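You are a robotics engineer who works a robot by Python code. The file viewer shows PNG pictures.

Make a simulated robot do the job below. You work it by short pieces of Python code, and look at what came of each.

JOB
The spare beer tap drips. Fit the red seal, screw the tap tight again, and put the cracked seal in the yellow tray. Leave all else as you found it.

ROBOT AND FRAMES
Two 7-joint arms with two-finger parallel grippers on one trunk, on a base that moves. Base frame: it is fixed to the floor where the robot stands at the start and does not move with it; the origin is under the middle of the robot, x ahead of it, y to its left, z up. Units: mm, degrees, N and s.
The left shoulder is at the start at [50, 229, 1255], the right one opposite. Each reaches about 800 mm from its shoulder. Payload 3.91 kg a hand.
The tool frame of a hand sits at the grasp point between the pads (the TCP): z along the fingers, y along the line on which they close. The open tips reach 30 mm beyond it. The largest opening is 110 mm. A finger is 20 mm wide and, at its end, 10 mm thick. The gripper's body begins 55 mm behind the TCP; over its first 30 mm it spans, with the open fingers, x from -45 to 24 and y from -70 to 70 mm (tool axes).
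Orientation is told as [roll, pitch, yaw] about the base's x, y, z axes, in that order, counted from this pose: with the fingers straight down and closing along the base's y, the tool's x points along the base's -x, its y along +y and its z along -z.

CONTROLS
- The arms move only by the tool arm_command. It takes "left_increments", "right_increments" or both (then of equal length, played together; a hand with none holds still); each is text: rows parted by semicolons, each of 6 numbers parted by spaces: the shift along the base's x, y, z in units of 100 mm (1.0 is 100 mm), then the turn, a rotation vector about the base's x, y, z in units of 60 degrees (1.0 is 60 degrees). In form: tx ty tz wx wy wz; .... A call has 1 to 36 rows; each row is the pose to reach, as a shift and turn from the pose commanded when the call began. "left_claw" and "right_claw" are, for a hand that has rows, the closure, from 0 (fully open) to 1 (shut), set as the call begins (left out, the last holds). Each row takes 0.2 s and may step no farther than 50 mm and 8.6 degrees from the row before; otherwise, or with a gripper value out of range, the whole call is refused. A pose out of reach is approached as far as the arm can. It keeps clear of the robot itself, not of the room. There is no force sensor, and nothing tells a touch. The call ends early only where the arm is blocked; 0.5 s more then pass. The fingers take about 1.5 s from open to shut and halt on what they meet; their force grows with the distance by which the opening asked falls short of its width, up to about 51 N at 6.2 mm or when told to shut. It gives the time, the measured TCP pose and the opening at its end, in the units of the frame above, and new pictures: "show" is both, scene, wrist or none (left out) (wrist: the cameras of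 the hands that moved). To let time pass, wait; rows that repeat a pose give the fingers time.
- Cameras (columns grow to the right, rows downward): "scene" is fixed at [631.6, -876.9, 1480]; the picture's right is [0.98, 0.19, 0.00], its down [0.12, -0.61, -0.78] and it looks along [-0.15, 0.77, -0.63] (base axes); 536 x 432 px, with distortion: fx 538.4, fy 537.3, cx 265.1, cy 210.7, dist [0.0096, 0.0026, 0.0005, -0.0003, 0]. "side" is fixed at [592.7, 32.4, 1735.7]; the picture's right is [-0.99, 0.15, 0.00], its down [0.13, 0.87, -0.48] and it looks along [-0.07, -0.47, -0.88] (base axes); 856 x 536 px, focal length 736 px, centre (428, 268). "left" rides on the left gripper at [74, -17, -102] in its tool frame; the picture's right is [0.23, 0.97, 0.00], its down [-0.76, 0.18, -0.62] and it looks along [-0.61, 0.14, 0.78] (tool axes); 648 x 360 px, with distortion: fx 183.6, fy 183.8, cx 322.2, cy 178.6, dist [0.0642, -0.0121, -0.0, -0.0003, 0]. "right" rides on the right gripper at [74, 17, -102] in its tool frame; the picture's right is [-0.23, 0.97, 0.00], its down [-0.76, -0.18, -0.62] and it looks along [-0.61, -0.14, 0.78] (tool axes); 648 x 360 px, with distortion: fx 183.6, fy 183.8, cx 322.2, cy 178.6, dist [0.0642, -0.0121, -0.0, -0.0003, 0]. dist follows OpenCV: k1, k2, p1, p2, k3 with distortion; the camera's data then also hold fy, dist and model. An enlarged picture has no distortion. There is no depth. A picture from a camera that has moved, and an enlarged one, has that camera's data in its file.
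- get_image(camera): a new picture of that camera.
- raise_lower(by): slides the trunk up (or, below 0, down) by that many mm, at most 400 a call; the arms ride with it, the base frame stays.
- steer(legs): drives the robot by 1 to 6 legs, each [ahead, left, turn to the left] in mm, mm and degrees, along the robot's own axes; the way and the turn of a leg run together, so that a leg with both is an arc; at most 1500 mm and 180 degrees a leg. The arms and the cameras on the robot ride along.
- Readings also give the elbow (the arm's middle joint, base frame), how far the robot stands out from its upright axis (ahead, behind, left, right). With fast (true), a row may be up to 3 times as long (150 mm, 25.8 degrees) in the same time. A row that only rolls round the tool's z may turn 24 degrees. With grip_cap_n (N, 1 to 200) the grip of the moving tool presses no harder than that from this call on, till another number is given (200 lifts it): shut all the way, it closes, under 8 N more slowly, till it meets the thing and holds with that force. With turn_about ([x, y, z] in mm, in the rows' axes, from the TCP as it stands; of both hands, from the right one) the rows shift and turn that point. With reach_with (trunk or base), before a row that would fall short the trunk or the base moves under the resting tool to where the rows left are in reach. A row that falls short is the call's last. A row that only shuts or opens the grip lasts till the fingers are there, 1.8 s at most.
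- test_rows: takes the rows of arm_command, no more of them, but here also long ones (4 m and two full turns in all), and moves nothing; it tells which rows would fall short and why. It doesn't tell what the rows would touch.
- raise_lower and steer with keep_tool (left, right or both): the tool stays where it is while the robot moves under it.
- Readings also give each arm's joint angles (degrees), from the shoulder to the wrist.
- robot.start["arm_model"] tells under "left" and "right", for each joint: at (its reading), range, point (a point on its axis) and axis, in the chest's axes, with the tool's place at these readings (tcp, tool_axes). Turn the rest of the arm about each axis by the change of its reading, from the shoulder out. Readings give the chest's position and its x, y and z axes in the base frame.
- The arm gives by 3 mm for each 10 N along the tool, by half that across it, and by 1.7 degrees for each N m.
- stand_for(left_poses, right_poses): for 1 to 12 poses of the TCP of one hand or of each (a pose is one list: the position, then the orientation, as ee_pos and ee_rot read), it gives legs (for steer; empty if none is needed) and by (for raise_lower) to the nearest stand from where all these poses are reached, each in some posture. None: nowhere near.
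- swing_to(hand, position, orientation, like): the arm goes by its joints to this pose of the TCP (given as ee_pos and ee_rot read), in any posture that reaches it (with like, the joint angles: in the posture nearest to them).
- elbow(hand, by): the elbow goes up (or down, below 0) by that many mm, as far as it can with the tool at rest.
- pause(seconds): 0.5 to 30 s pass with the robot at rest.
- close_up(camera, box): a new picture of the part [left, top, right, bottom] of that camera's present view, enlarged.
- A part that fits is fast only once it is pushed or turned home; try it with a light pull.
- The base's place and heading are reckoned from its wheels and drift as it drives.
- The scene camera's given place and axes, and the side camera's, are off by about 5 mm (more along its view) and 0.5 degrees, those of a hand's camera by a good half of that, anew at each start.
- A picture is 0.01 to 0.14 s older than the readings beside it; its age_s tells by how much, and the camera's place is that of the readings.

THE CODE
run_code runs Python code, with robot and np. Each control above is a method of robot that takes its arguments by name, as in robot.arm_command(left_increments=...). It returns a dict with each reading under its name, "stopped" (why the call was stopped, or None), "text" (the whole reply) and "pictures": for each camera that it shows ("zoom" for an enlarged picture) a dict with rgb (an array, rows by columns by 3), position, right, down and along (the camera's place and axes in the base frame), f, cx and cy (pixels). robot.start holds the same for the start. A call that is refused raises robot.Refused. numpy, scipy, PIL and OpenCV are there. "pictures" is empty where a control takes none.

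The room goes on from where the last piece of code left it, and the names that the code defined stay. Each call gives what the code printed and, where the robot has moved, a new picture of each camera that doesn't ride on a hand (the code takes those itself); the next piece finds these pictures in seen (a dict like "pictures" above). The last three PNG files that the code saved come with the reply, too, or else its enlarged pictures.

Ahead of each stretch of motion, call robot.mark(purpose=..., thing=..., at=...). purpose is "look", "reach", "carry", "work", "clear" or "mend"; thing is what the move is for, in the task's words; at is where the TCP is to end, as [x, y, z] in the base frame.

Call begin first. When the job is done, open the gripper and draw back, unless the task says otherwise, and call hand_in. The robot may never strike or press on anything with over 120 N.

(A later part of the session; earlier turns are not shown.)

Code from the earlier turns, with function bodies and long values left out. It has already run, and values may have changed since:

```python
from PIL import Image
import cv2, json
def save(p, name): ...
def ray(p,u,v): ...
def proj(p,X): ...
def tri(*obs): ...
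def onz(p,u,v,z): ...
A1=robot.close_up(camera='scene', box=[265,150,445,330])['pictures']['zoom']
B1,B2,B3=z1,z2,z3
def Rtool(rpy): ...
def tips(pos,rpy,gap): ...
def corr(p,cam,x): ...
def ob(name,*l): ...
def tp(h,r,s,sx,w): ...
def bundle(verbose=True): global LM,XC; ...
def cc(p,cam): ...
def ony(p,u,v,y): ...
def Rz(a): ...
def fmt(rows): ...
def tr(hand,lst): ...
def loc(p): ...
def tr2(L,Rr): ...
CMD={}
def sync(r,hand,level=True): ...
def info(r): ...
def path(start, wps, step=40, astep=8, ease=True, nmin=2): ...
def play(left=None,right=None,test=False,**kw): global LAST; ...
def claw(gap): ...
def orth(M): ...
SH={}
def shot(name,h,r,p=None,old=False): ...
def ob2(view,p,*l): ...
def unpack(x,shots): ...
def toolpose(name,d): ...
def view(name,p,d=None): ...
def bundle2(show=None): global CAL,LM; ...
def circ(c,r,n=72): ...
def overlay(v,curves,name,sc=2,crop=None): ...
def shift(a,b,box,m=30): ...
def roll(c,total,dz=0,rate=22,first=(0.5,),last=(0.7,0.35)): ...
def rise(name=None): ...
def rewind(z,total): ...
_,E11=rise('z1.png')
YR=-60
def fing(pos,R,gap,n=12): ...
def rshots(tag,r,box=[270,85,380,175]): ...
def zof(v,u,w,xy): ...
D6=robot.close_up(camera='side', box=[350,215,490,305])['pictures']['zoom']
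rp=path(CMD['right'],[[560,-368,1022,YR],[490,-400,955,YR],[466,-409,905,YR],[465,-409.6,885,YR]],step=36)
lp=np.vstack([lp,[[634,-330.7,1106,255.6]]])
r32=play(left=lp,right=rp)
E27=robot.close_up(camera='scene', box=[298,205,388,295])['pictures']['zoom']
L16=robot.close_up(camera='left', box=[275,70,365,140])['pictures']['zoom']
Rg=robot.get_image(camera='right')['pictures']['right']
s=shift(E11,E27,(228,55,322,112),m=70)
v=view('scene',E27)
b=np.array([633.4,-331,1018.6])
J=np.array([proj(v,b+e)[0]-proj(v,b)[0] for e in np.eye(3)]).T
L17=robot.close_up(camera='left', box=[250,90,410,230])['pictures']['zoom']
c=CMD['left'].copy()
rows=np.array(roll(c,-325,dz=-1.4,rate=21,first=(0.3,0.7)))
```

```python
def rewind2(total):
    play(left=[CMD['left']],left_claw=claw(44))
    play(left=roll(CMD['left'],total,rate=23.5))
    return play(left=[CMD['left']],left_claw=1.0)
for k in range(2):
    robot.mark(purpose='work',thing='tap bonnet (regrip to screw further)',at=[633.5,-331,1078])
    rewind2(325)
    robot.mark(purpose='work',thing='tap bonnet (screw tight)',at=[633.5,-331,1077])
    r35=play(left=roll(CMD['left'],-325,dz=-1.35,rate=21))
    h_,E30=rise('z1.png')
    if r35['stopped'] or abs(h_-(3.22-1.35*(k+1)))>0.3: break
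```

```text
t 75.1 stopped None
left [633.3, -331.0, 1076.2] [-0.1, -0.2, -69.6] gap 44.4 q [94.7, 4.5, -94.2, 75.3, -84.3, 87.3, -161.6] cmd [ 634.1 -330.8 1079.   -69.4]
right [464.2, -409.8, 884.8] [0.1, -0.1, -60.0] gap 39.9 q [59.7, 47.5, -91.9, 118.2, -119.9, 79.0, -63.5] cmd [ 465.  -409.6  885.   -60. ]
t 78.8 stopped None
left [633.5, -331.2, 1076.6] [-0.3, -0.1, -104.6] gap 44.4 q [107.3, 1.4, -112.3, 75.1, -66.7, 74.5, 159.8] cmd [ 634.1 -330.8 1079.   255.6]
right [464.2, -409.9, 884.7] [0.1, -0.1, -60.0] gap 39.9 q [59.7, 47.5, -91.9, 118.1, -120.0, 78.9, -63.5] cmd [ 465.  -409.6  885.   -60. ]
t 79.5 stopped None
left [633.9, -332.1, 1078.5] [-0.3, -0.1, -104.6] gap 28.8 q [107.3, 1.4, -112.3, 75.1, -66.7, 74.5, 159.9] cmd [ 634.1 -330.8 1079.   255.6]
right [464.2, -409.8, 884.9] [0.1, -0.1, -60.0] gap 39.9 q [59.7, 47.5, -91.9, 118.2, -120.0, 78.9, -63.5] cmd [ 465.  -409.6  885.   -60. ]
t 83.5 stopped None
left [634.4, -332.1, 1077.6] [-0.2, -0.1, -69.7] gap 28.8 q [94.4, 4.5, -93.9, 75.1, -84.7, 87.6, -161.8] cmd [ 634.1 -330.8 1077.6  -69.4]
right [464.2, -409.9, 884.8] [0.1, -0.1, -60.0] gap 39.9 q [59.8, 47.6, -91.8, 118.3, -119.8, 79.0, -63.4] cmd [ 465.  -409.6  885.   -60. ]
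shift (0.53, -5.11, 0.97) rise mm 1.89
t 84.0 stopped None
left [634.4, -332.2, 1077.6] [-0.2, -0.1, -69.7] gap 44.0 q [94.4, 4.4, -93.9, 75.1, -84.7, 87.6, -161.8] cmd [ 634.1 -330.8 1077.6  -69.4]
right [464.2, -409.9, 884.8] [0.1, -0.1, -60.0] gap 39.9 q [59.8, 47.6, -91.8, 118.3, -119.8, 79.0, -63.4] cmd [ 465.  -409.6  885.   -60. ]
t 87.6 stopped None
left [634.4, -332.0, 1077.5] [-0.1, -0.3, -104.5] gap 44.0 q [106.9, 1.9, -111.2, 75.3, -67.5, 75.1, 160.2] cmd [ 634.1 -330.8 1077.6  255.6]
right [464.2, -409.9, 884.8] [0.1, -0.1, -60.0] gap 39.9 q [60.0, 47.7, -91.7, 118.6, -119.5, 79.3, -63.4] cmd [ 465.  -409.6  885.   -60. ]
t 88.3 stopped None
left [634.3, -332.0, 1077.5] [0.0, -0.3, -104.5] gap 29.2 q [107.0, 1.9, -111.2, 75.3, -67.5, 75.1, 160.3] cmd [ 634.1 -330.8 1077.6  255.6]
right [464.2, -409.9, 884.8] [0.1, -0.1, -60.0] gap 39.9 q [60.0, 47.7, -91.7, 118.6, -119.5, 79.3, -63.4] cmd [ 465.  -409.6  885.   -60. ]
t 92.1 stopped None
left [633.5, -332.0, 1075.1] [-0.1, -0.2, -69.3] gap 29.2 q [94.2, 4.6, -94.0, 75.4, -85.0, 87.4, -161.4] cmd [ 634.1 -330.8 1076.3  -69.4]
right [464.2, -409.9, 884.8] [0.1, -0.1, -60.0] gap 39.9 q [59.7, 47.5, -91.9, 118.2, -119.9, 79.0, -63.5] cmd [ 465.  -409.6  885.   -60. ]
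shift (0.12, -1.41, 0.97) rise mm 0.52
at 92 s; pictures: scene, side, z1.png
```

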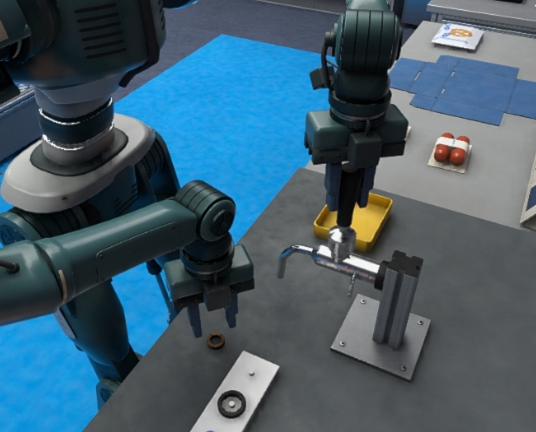

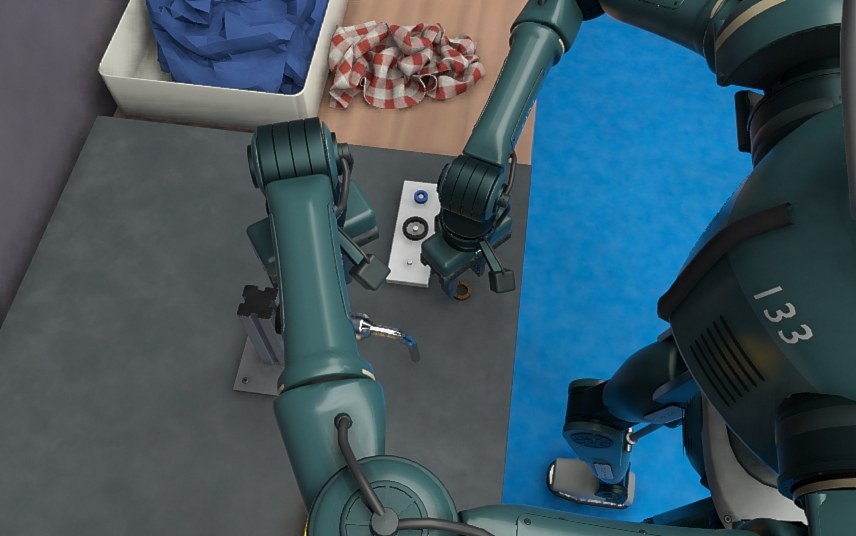

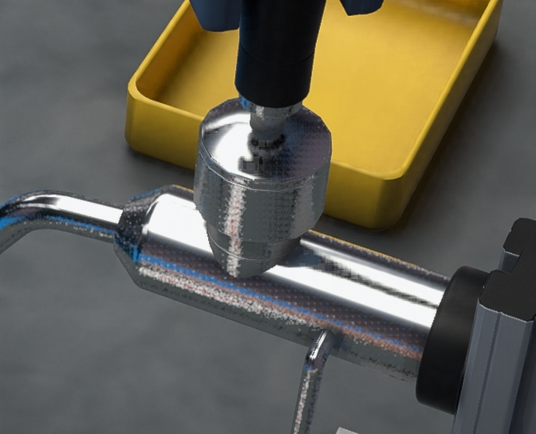

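```python
robot.mark(purpose='work',thing='tap bonnet (regrip to screw further)',at=[633.5,-331,1076])
rewind2(185)
Y0=CMD['left'][3]
robot.mark(purpose='work',thing='tap bonnet (screw tight)',at=[633.5,-331,1076])
c=CMD['left'].copy()
r36=play(left=[[c[0],c[1],c[2]-0.5*a/120,c[3]-a] for a in (9,27,46,64,80,93,103,111,118)])
h_,E31=rise('z1.png'); print('lag',(r36['left_ee_rot'][2]-CMD['left'][3]+180)%360-180)
L18=robot.close_up(camera='left', box=[275,70,365,140])['pictures']['zoom']; save(L18,'z2.png')
```

```text
t 92.7 stopped None
left [633.5, -332.1, 1075.2] [-0.1, -0.1, -69.3] gap 44.1 q [94.2, 4.5, -94.0, 75.4, -85.0, 87.4, -161.4] cmd [ 634.1 -330.8 1076.3  -69.4]
right [464.2, -409.9, 884.8] [0.1, -0.1, -60.0] gap 39.9 q [59.7, 47.5, -91.9, 118.2, -119.9, 79.0, -63.5] cmd [ 465.  -409.6  885.   -60. ]
t 95.2 stopped None
left [633.3, -332.3, 1074.6] [-0.3, -0.2, 115.6] gap 44.1 q [99.9, 3.5, -101.7, 75.2, -77.7, 82.3, 22.8] cmd [ 634.1 -330.8 1076.3  115.6]
right [464.2, -409.8, 884.7] [0.1, -0.1, -60.0] gap 39.9 q [59.8, 47.6, -91.8, 118.4, -119.8, 79.1, -63.4] cmd [ 465.  -409.6  885.   -60. ]
t 95.9 stopped None
left [633.8, -330.9, 1075.4] [-0.3, -0.2, 115.6] gap 28.9 q [99.9, 3.5, -101.6, 75.2, -77.8, 82.3, 22.7] cmd [ 634.1 -330.8 1076.3  115.6]
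right [464.3, -409.8, 884.8] [0.1, -0.1, -60.0] gap 39.9 q [59.9, 47.6, -91.8, 118.4, -119.8, 79.1, -63.4] cmd [ 465.  -409.6  885.   -60. ]
t 98.1 stopped None
left [633.6, -330.9, 1074.9] [-0.4, -0.1, -2.0] gap 28.8 q [95.7, 4.6, -95.8, 75.7, -83.4, 86.0, -93.9] cmd [ 634.1 -330.8 1075.8   -2.4]
right [464.2, -409.9, 884.8] [0.1, -0.1, -60.0] gap 39.9 q [59.9, 47.6, -91.8, 118.4, -119.8, 79.1, -63.4] cmd [ 465.  -409.6  885.   -60. ]
shift (-0.01, -0.18, 0.98) rise mm 0.07
lag 0.40000000000011937
at 98 s; pictures: scene, side, z1.png, z2.png
```

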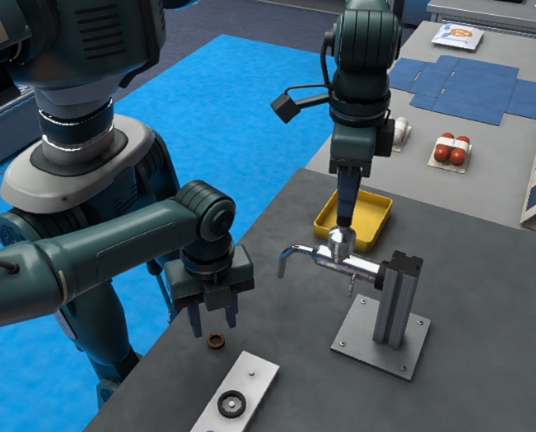

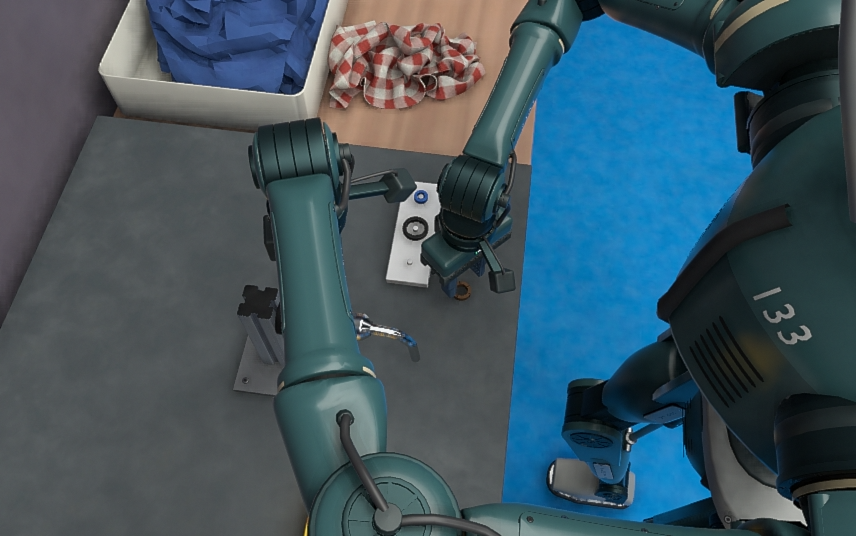

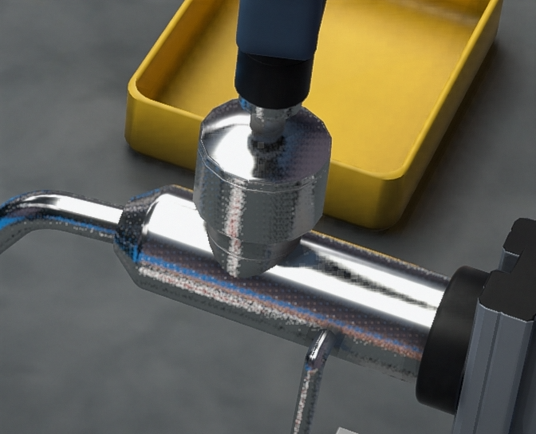

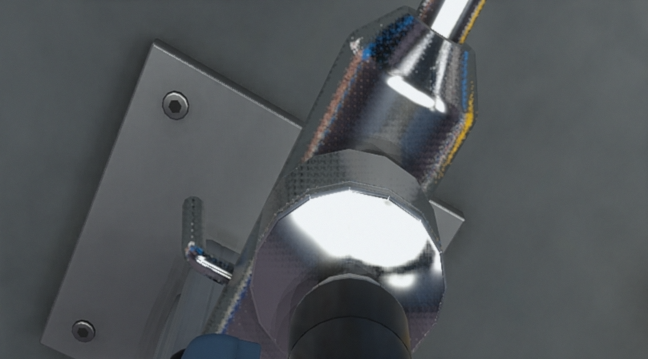

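```python
c=CMD['left'].copy()
r37=play(left=[c-[0,0,0,a] for a in (5,10,14)])
h_,E32=rise(); print('lag',(r37['left_ee_rot'][2]-CMD['left'][3]+180)%360-180)
L19=robot.close_up(camera='left', box=[275,70,365,140])['pictures']['zoom']
def side_by_side(ps,box,sc,name):
    ims=[cv2.resize(np.ascontiguousarray(p['rgb'][box[1]:box[3],box[0]:box[2]]),None,fx=sc,fy=sc,interpolation=cv2.INTER_CUBIC) for p in ps]
    Image.fromarray(np.hstack(ims)).save(name)
side_by_side([L18,L19],(240,130,460,359),2.5,'z1.png'); side_by_side([B1,E31,E32],(185,85,345,265),2.5,'z2.png')
```

```text
t 99.0 stopped None
left [633.3, -330.8, 1075.1] [-0.3, -0.2, -15.7] gap 28.9 q [95.3, 4.7, -95.2, 75.8, -83.8, 86.3, -107.4] cmd [ 634.1 -330.8 1075.8  -16.4]
right [464.3, -409.8, 884.8] [0.1, -0.1, -60.0] gap 39.9 q [59.9, 47.6, -91.8, 118.4, -119.8, 79.1, -63.4] cmd [ 465.  -409.6  885.   -60. ]
shift (-0.07, -0.1, 0.98) rise mm 0.04
lag 0.7000000000001307
at 99 s; pictures: scene, side, z1.png, z2.png
```

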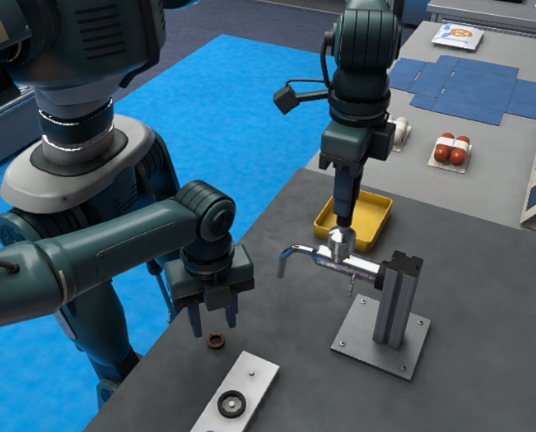

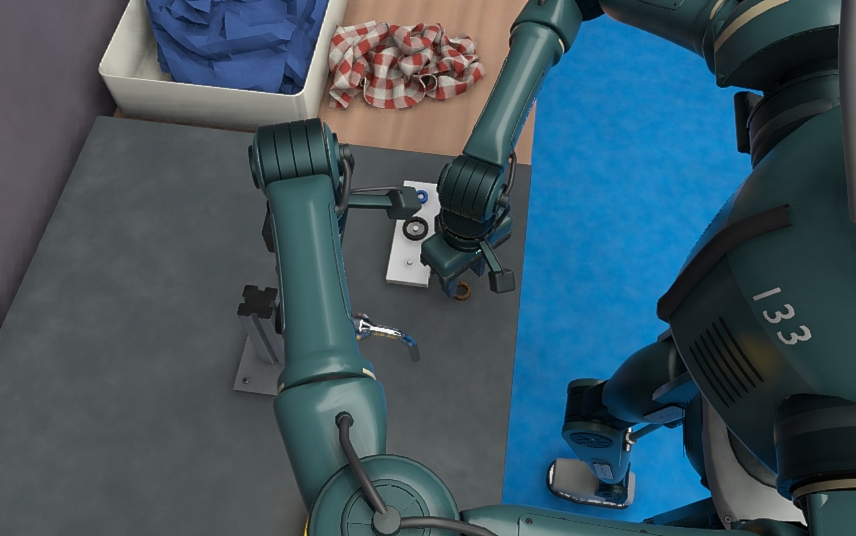

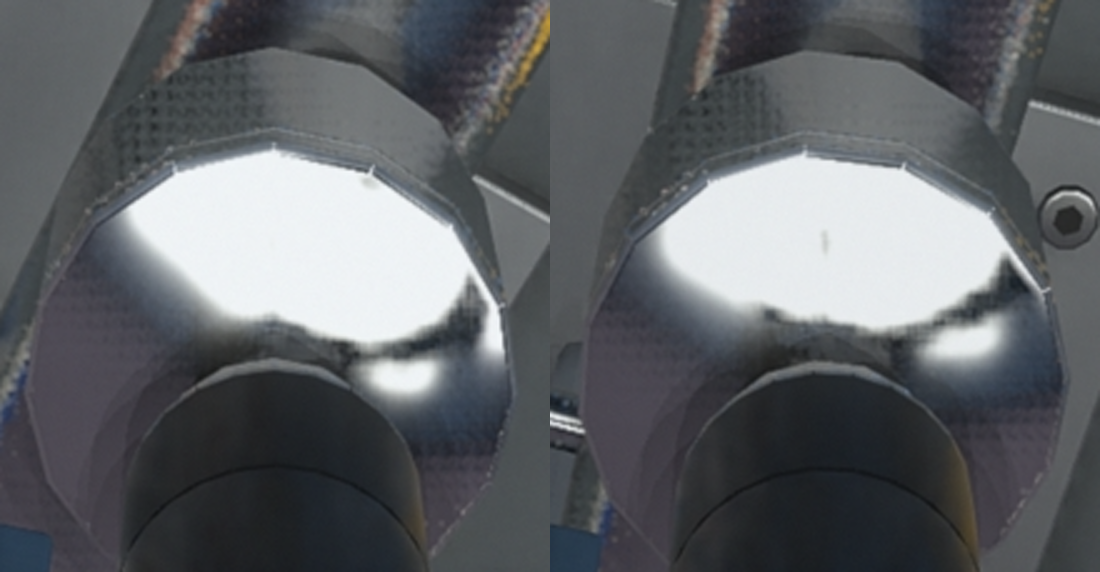

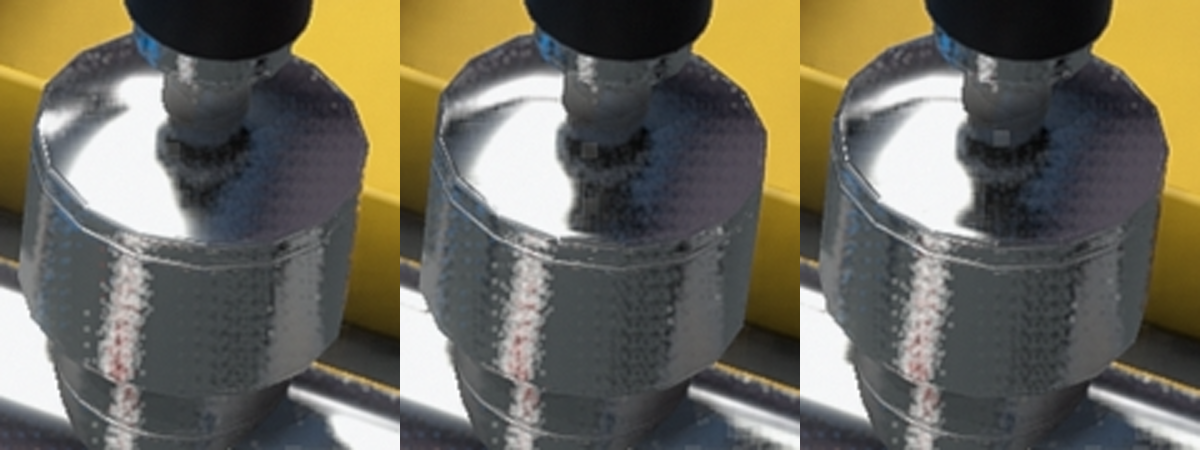

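```python
c=CMD['left'].copy()
r38=play(left=[c-[0,0,0,a] for a in (4,8,11)])
h_,E33=rise(); print('lag',(r38['left_ee_rot'][2]-CMD['left'][3]+180)%360-180)
L20=robot.close_up(camera='left', box=[275,70,365,140])['pictures']['zoom']
side_by_side([L19,L20],(240,130,460,359),2.5,'z1.png'); side_by_side([B1,E32,E33],(185,85,345,265),2.5,'z2.png')
R27=robot.close_up(camera='right', box=[270,85,380,175])['pictures']['zoom']; save(R27,'z3.png'); shot('r18','right',r38,R27)
```

```text
t 99.8 stopped None
left [633.6, -330.8, 1075.4] [-0.2, -0.1, -26.1] gap 28.9 q [95.0, 4.5, -94.8, 75.3, -84.0, 86.8, -118.2] cmd [ 634.1 -330.8 1075.8  -27.4]
right [464.1, -409.6, 885.0] [0.1, -0.1, -60.0] gap 39.9 q [59.9, 47.6, -91.8, 118.4, -119.8, 79.1, -63.4] cmd [ 465.  -409.6  885.   -60. ]
shift (-0.06, -0.1, 0.98) rise mm 0.04
lag 1.300000000000125
at 100 s; pictures: scene, side, z1.png, z2.png, z3.png
```

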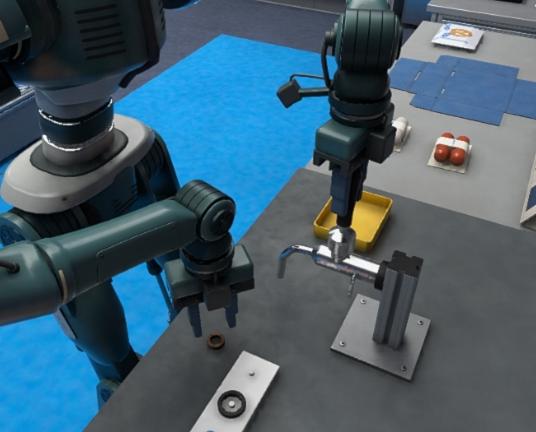

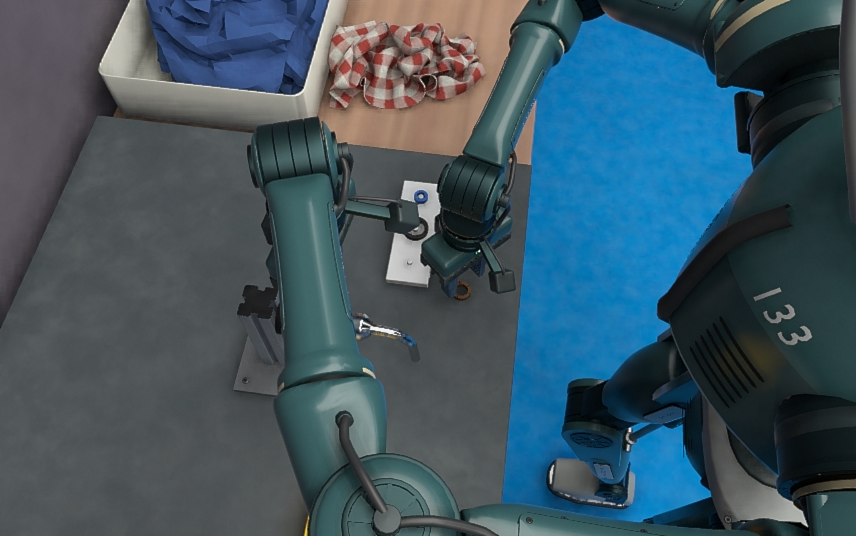

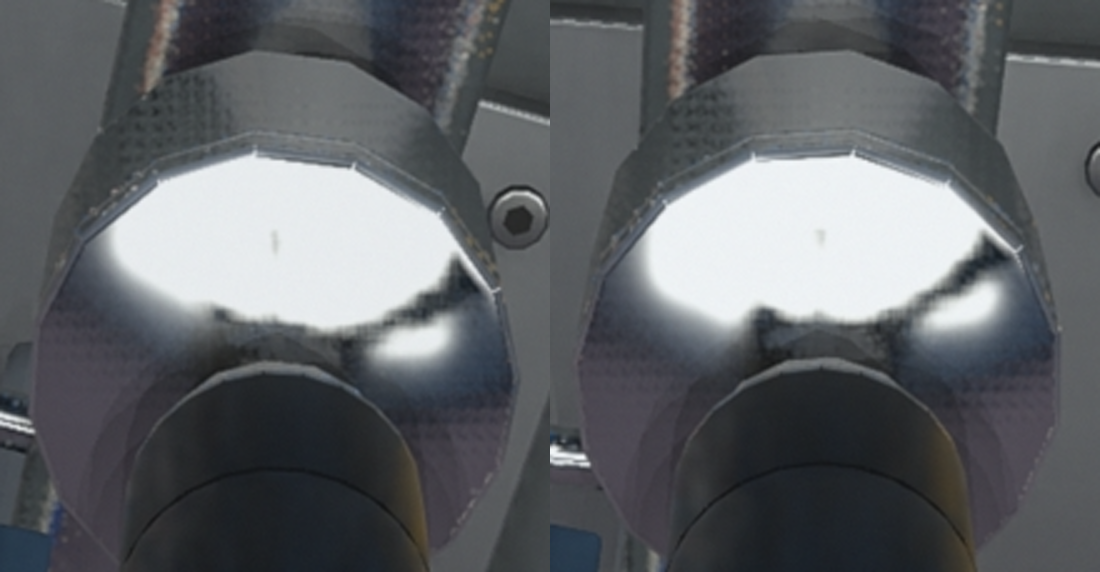

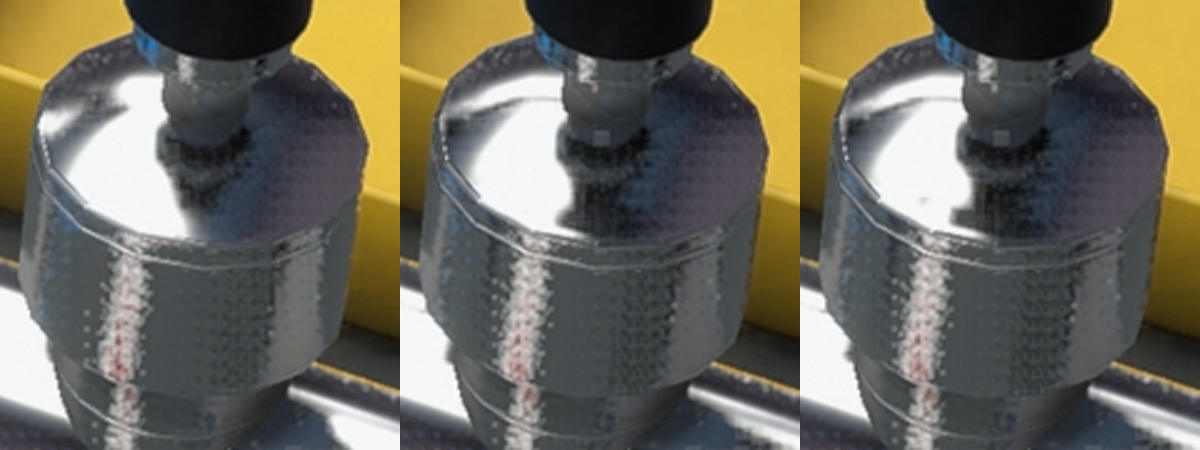

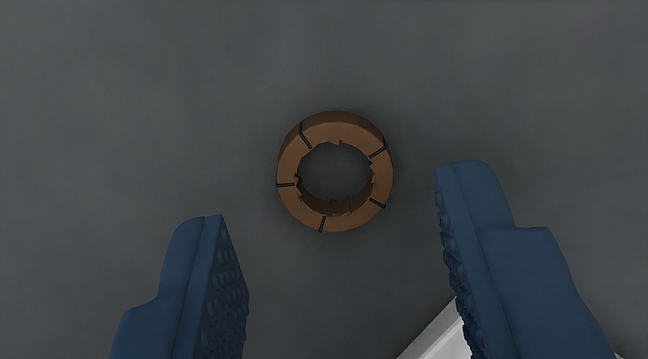

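```python
OC,e=tri((view('r18',R27),334.5,177),(view('side',D6),675,447.5)); print(OC,e)
OC2=onz(view('r18',R27),334.5,177,827.3); print(OC2)
GR=np.array([465.4,-409.6,851.3,YR])
c=CMD['left'].copy()
lp=path(c,[[c[0],c[1],1148,c[3]],[625,-295,1168,c[3]],[575,125,1150,-17]],step=40)
rp=path(CMD['right'],[GR],step=12)
play(left=lp,right=rp,test=True)
rp2=np.vstack([[GR+[0,0,10,0]],path(GR+[0,0,10,0],[[465,-398,900,YR],[470,-335,932,YR],[500,-235,935,YR],[575,-152,925,YR],[636,-123,905,YR],[645,-120,888,YR],[645,-120,858,YR]],step=36)])
play(left=[lp[0],lp[3],lp[-1]],right=np.vstack([[GR]*3,rp2]),test=True)
```

```text
[ 465.4 -410.2  825.6] [0.5, 0.5]
[ 465.2 -410.   827.3]
15 rows: every row is in reach
18 rows: every row is in reach
at 100 s; pictures: scene, side
```

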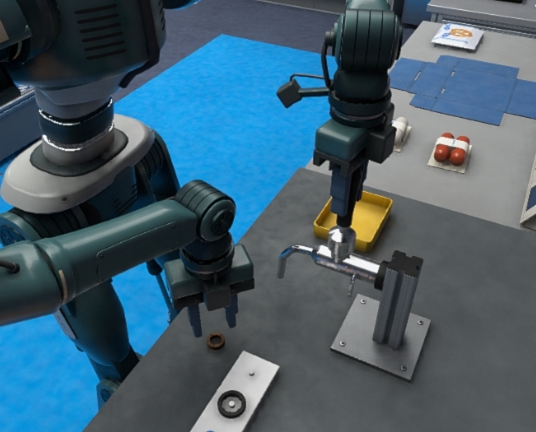

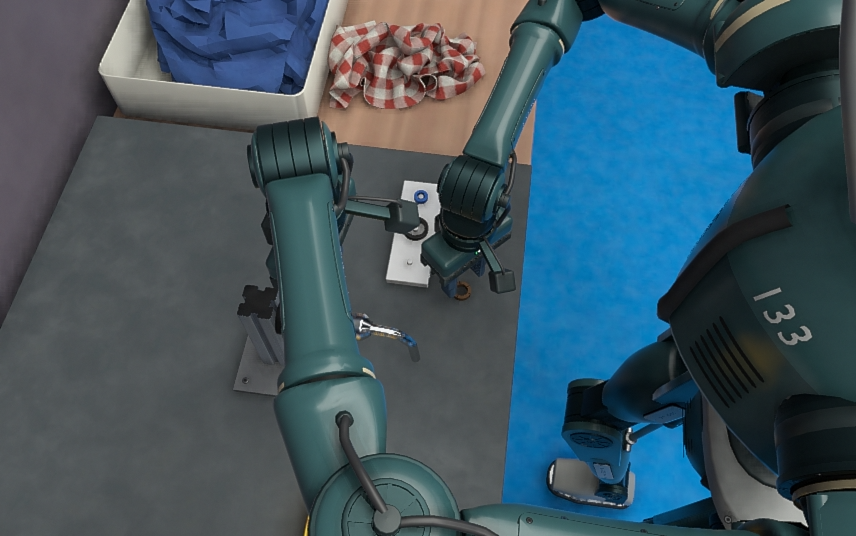

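```python
robot.mark(purpose='clear',thing='tap handle',at=[575,125,1150])
c=CMD['left'].copy()
play(left=[c],left_claw=claw(56))
GR=np.array([465.6,-409.8,850.6,YR])
lp=path(c,[[c[0],c[1],1155,c[3]],[626,-295,1172,c[3]],[575,125,1150,-17]],step=40)
rp=path(CMD['right'],[GR],step=12); rp=np.vstack([[CMD['right']]*(len(lp)-len(rp)),rp])
r39=play(left=lp,right=rp,left_claw=0.0)
robot.mark(purpose='reach',thing='cracked seal',at=[465.5,-410,851])
r40=play(right=[GR],right_claw=1.0,grip_cap_n=25)
R28=robot.close_up(camera='right', box=[270,85,380,175])['pictures']['zoom']; save(R28,'z2.png')
h_,E34=rise('z1.png')
```

```text
t 100.6 stopped None
left [633.4, -331.2, 1074.9] [-0.2, -0.1, -27.6] gap 56.0 q [95.0, 4.5, -94.8, 75.4, -84.1, 86.8, -119.6] cmd [ 634.1 -330.8 1075.8  -27.4]
right [464.2, -409.9, 884.8] [0.1, -0.1, -60.0] gap 39.9 q [59.9, 47.6, -91.8, 118.4, -119.8, 79.1, -63.4] cmd [ 465.  -409.6  885.   -60. ]
t 104.1 stopped None
left [574.8, 123.3, 1149.2] [-0.1, 0.0, -17.3] gap 109.8 q [105.8, 93.9, -85.7, 131.1, -77.4, 105.5, -141.0] cmd [ 575.  125. 1150.  -17.]
right [466.3, -410.2, 849.4] [0.1, -0.1, -60.0] gap 39.9 q [56.8, 46.0, -93.4, 113.8, -123.0, 75.5, -64.5] cmd [ 465.6 -409.8  850.6  -60. ]
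t 105.0 stopped None
left [574.4, 123.1, 1149.1] [0.0, 0.0, -17.2] gap 109.8 q [105.8, 93.9, -85.7, 131.2, -77.4, 105.5, -140.9] cmd [ 575.  125. 1150.  -17.]
right [466.0, -410.1, 849.4] [0.1, -0.1, -60.0] gap 26.1 q [56.8, 46.0, -93.4, 113.9, -123.0, 75.4, -64.5] cmd [ 465.6 -409.8  850.6  -60. ]
shift (-0.05, -0.01, 0.97) rise mm 0.0
at 105 s; pictures: scene, side, z2.png, z1.png
```

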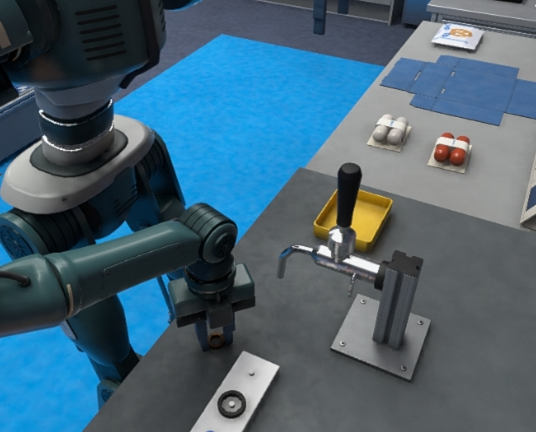

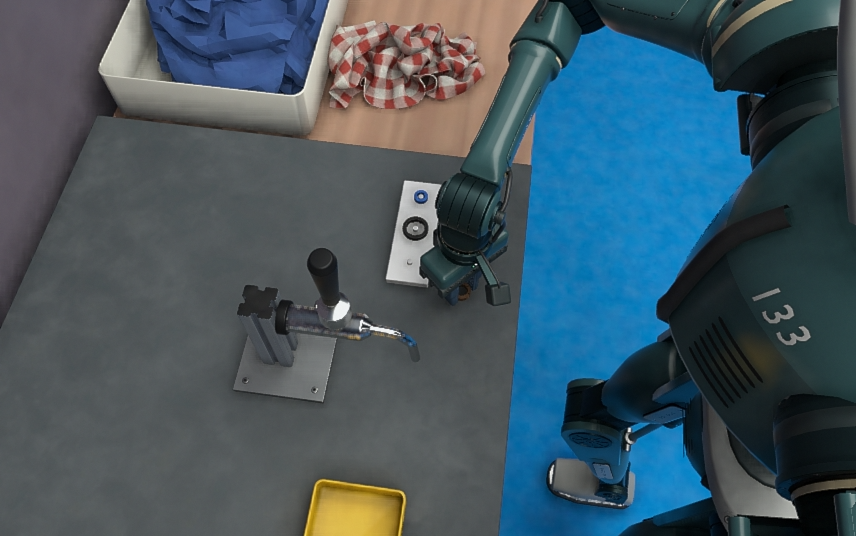

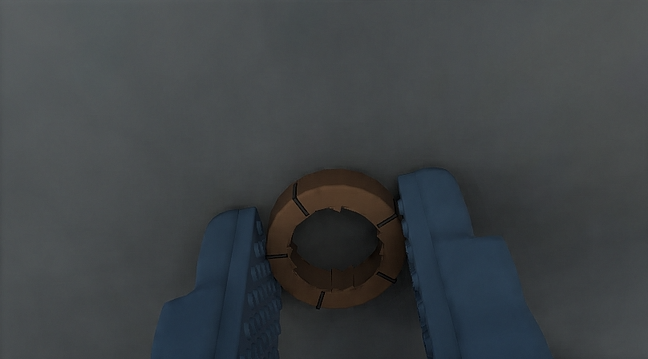

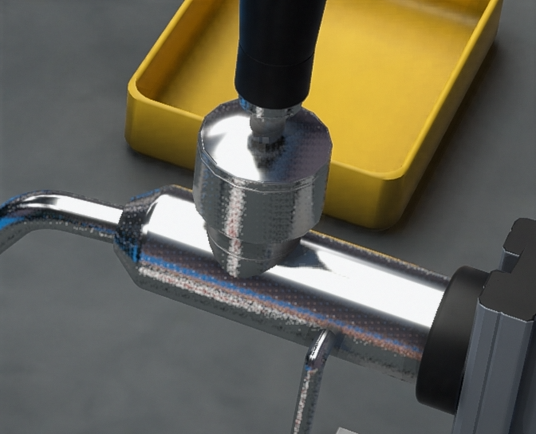

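```python
rp2=np.vstack([[GR+[0,0,10,0]],path(GR+[0,0,10,0],[[465,-398,900,YR],[470,-335,932,YR],[500,-235,935,YR],[575,-152,925,YR],[636,-123,905,YR],[644,-120,888,YR],[644,-120,860,YR]],step=36),[[644,-120,854.5,YR]]])
t=play(right=rp2,test=True)
if 'every row' in t['text']:
    robot.mark(purpose='carry',thing='cracked seal',at=[644,-120,854.5])
    r41=play(right=rp2)
    R29=robot.close_up(camera='right', box=[220,40,440,200])['pictures']['zoom']; save(R29,'z1.png')
    E35=robot.close_up(camera='scene', box=[305,170,405,260])['pictures']['zoom']; save(E35,'z2.png')
```

```text
16 rows: every row is in reach
t 108.5 stopped None
left [574.5, 123.1, 1149.1] [0.0, 0.0, -17.3] gap 109.8 q [105.8, 93.9, -85.7, 131.2, -77.4, 105.5, -140.9] cmd [ 575.  125. 1150.  -17.]
right [643.6, -119.6, 856.9] [0.0, 0.0, -59.9] gap 26.1 q [61.7, -20.6, -91.3, 44.5, -115.2, 77.6, -69.4] cmd [ 644.  -120.   854.5  -60. ]
at 109 s; pictures: scene, side, z1.png, z2.png
```

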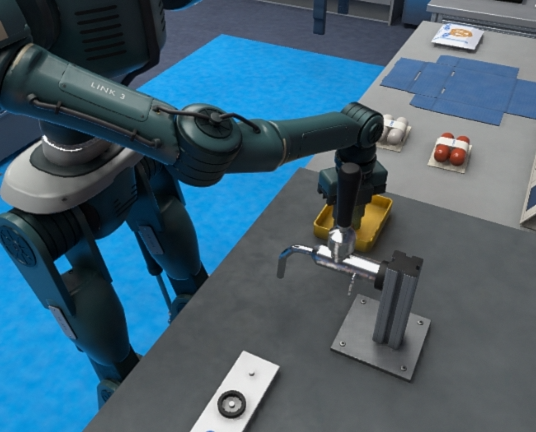

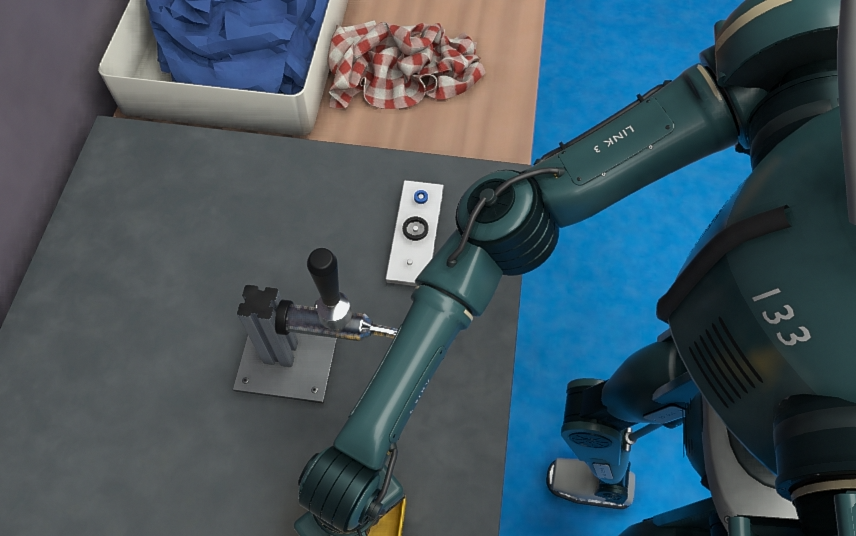

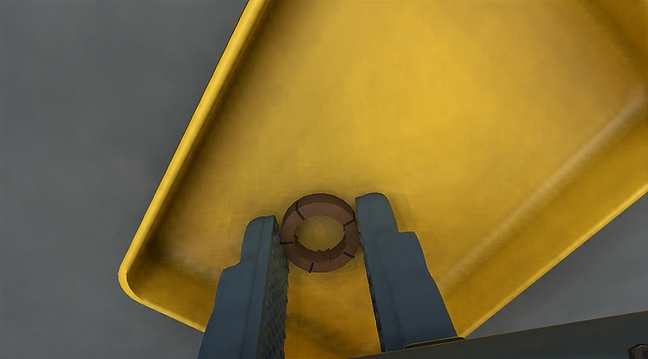

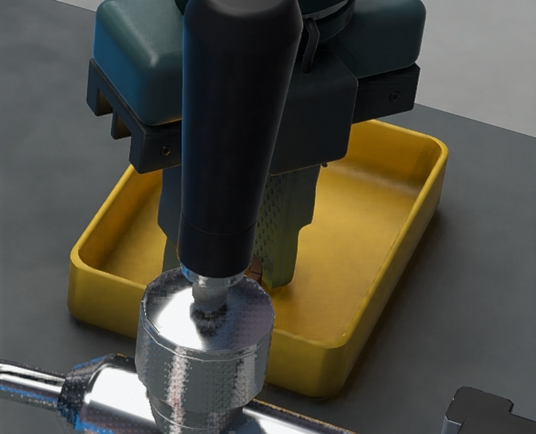

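```python
c=CMD['right'].copy()
back=path(c,[[643,-120,900,YR],[620,-125,945,YR],[520,-200,1000,YR],[440,-330,1040,-45],[410,-470,1070,-30]],step=38)
t=play(right=back,test=True)
if 'every row' in t['text']:
    robot.mark(purpose='clear',thing='cracked seal',at=[410,-470,1070])
    play(right=[c],right_claw=claw(37))
    play(right=back[:3])
    R30=robot.close_up(camera='right', box=[220,40,440,200])['pictures']['zoom']; save(R30,'z1.png')
    r42=play(right=back[3:],right_claw=0.0,grip_cap_n=200)
    F1=robot.close_up(camera='scene', box=[265,150,445,330])['pictures']['zoom']; save(F1,'z2.png')
    F2=robot.close_up(camera='side', box=[200,160,520,536])['pictures']['zoom']; save(F2,'z3.png')
    rise()
    print('tray',shift(A1,F1,(165,150,205,215),m=10),'post',shift(A1,F1,(345,240,435,310),m=10))
```

```text
16 rows: every row is in reach
t 109.2 stopped None
left [574.4, 123.1, 1149.1] [0.0, 0.0, -17.2] gap 109.8 q [105.8, 93.9, -85.7, 131.2, -77.4, 105.5, -140.9] cmd [ 575.  125. 1150.  -17.]
right [644.7, -121.2, 855.4] [0.0, 0.0, -60.0] gap 37.0 q [61.7, -20.4, -91.3, 44.6, -115.2, 77.6, -69.4] cmd [ 644.  -120.   854.5  -60. ]
t 110.4 stopped None
left [574.5, 123.2, 1148.9] [-0.1, 0.0, -17.2] gap 109.8 q [105.6, 94.0, -85.9, 131.3, -77.6, 105.2, -140.9] cmd [ 575.  125. 1150.  -17.]
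right [622.3, -125.0, 939.5] [0.1, -0.1, -60.0] gap 37.0 q [67.9, -13.3, -86.3, 65.1, -113.2, 88.8, -59.4] cmd [ 622.7 -124.4  939.8  -60. ]
t 113.5 stopped None
left [574.4, 123.1, 1149.1] [-0.1, 0.0, -17.2] gap 109.8 q [105.6, 94.0, -86.0, 131.4, -77.7, 105.1, -140.9] cmd [ 575.  125. 1150.  -17.]
right [409.3, -470.7, 1068.9] [0.4, -0.1, -30.1] gap 109.6 q [74.7, 69.3, -72.4, 137.9, -91.1, 95.8, -99.8] cmd [ 410. -470. 1070.  -30.]
shift (0.14, -0.19, 0.88) rise mm 0.07
tray (0.03, 0.0, 0.99) post (0.02, -0.02, 1.0)
at 114 s; pictures: scene, side, z1.png, z2.png, z3.png
```

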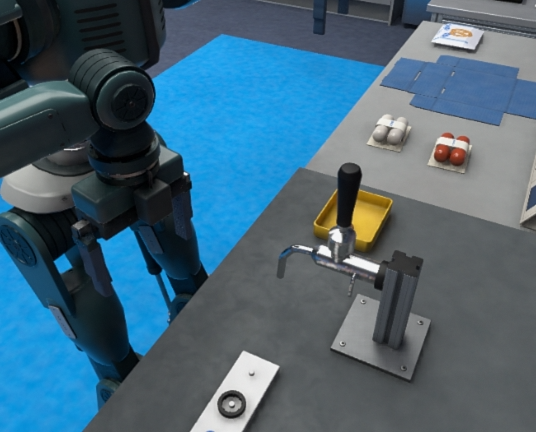

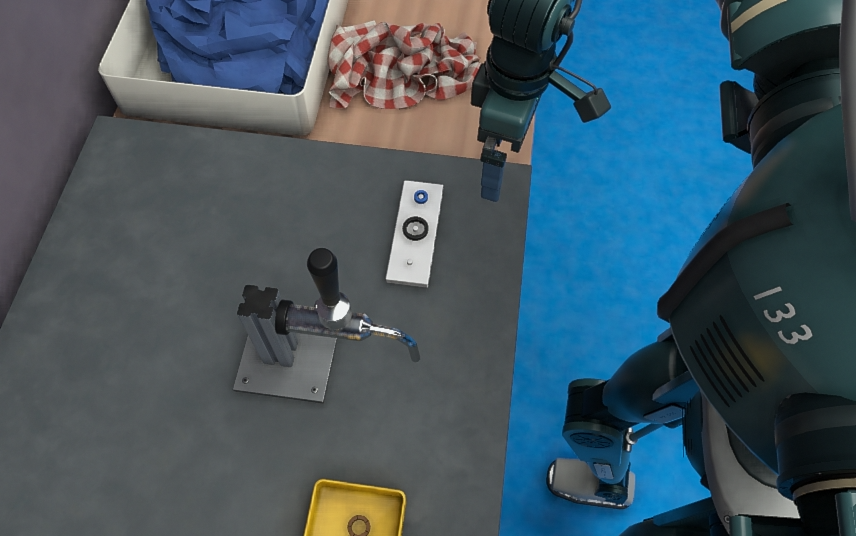

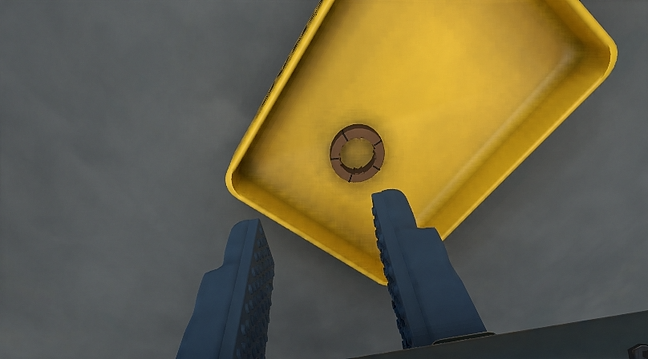

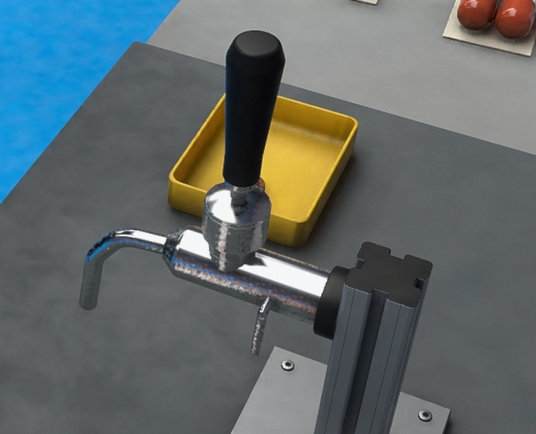

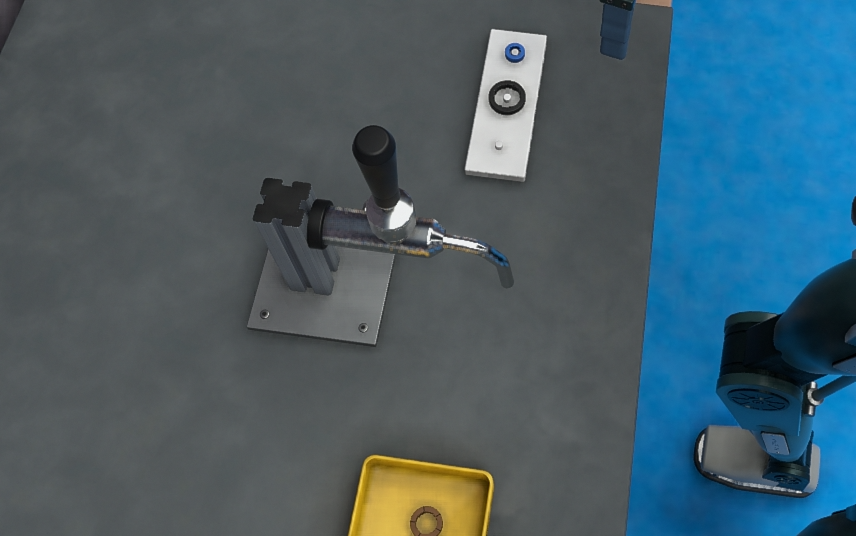

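Request:
hand_in()

```text
Handed in.
```

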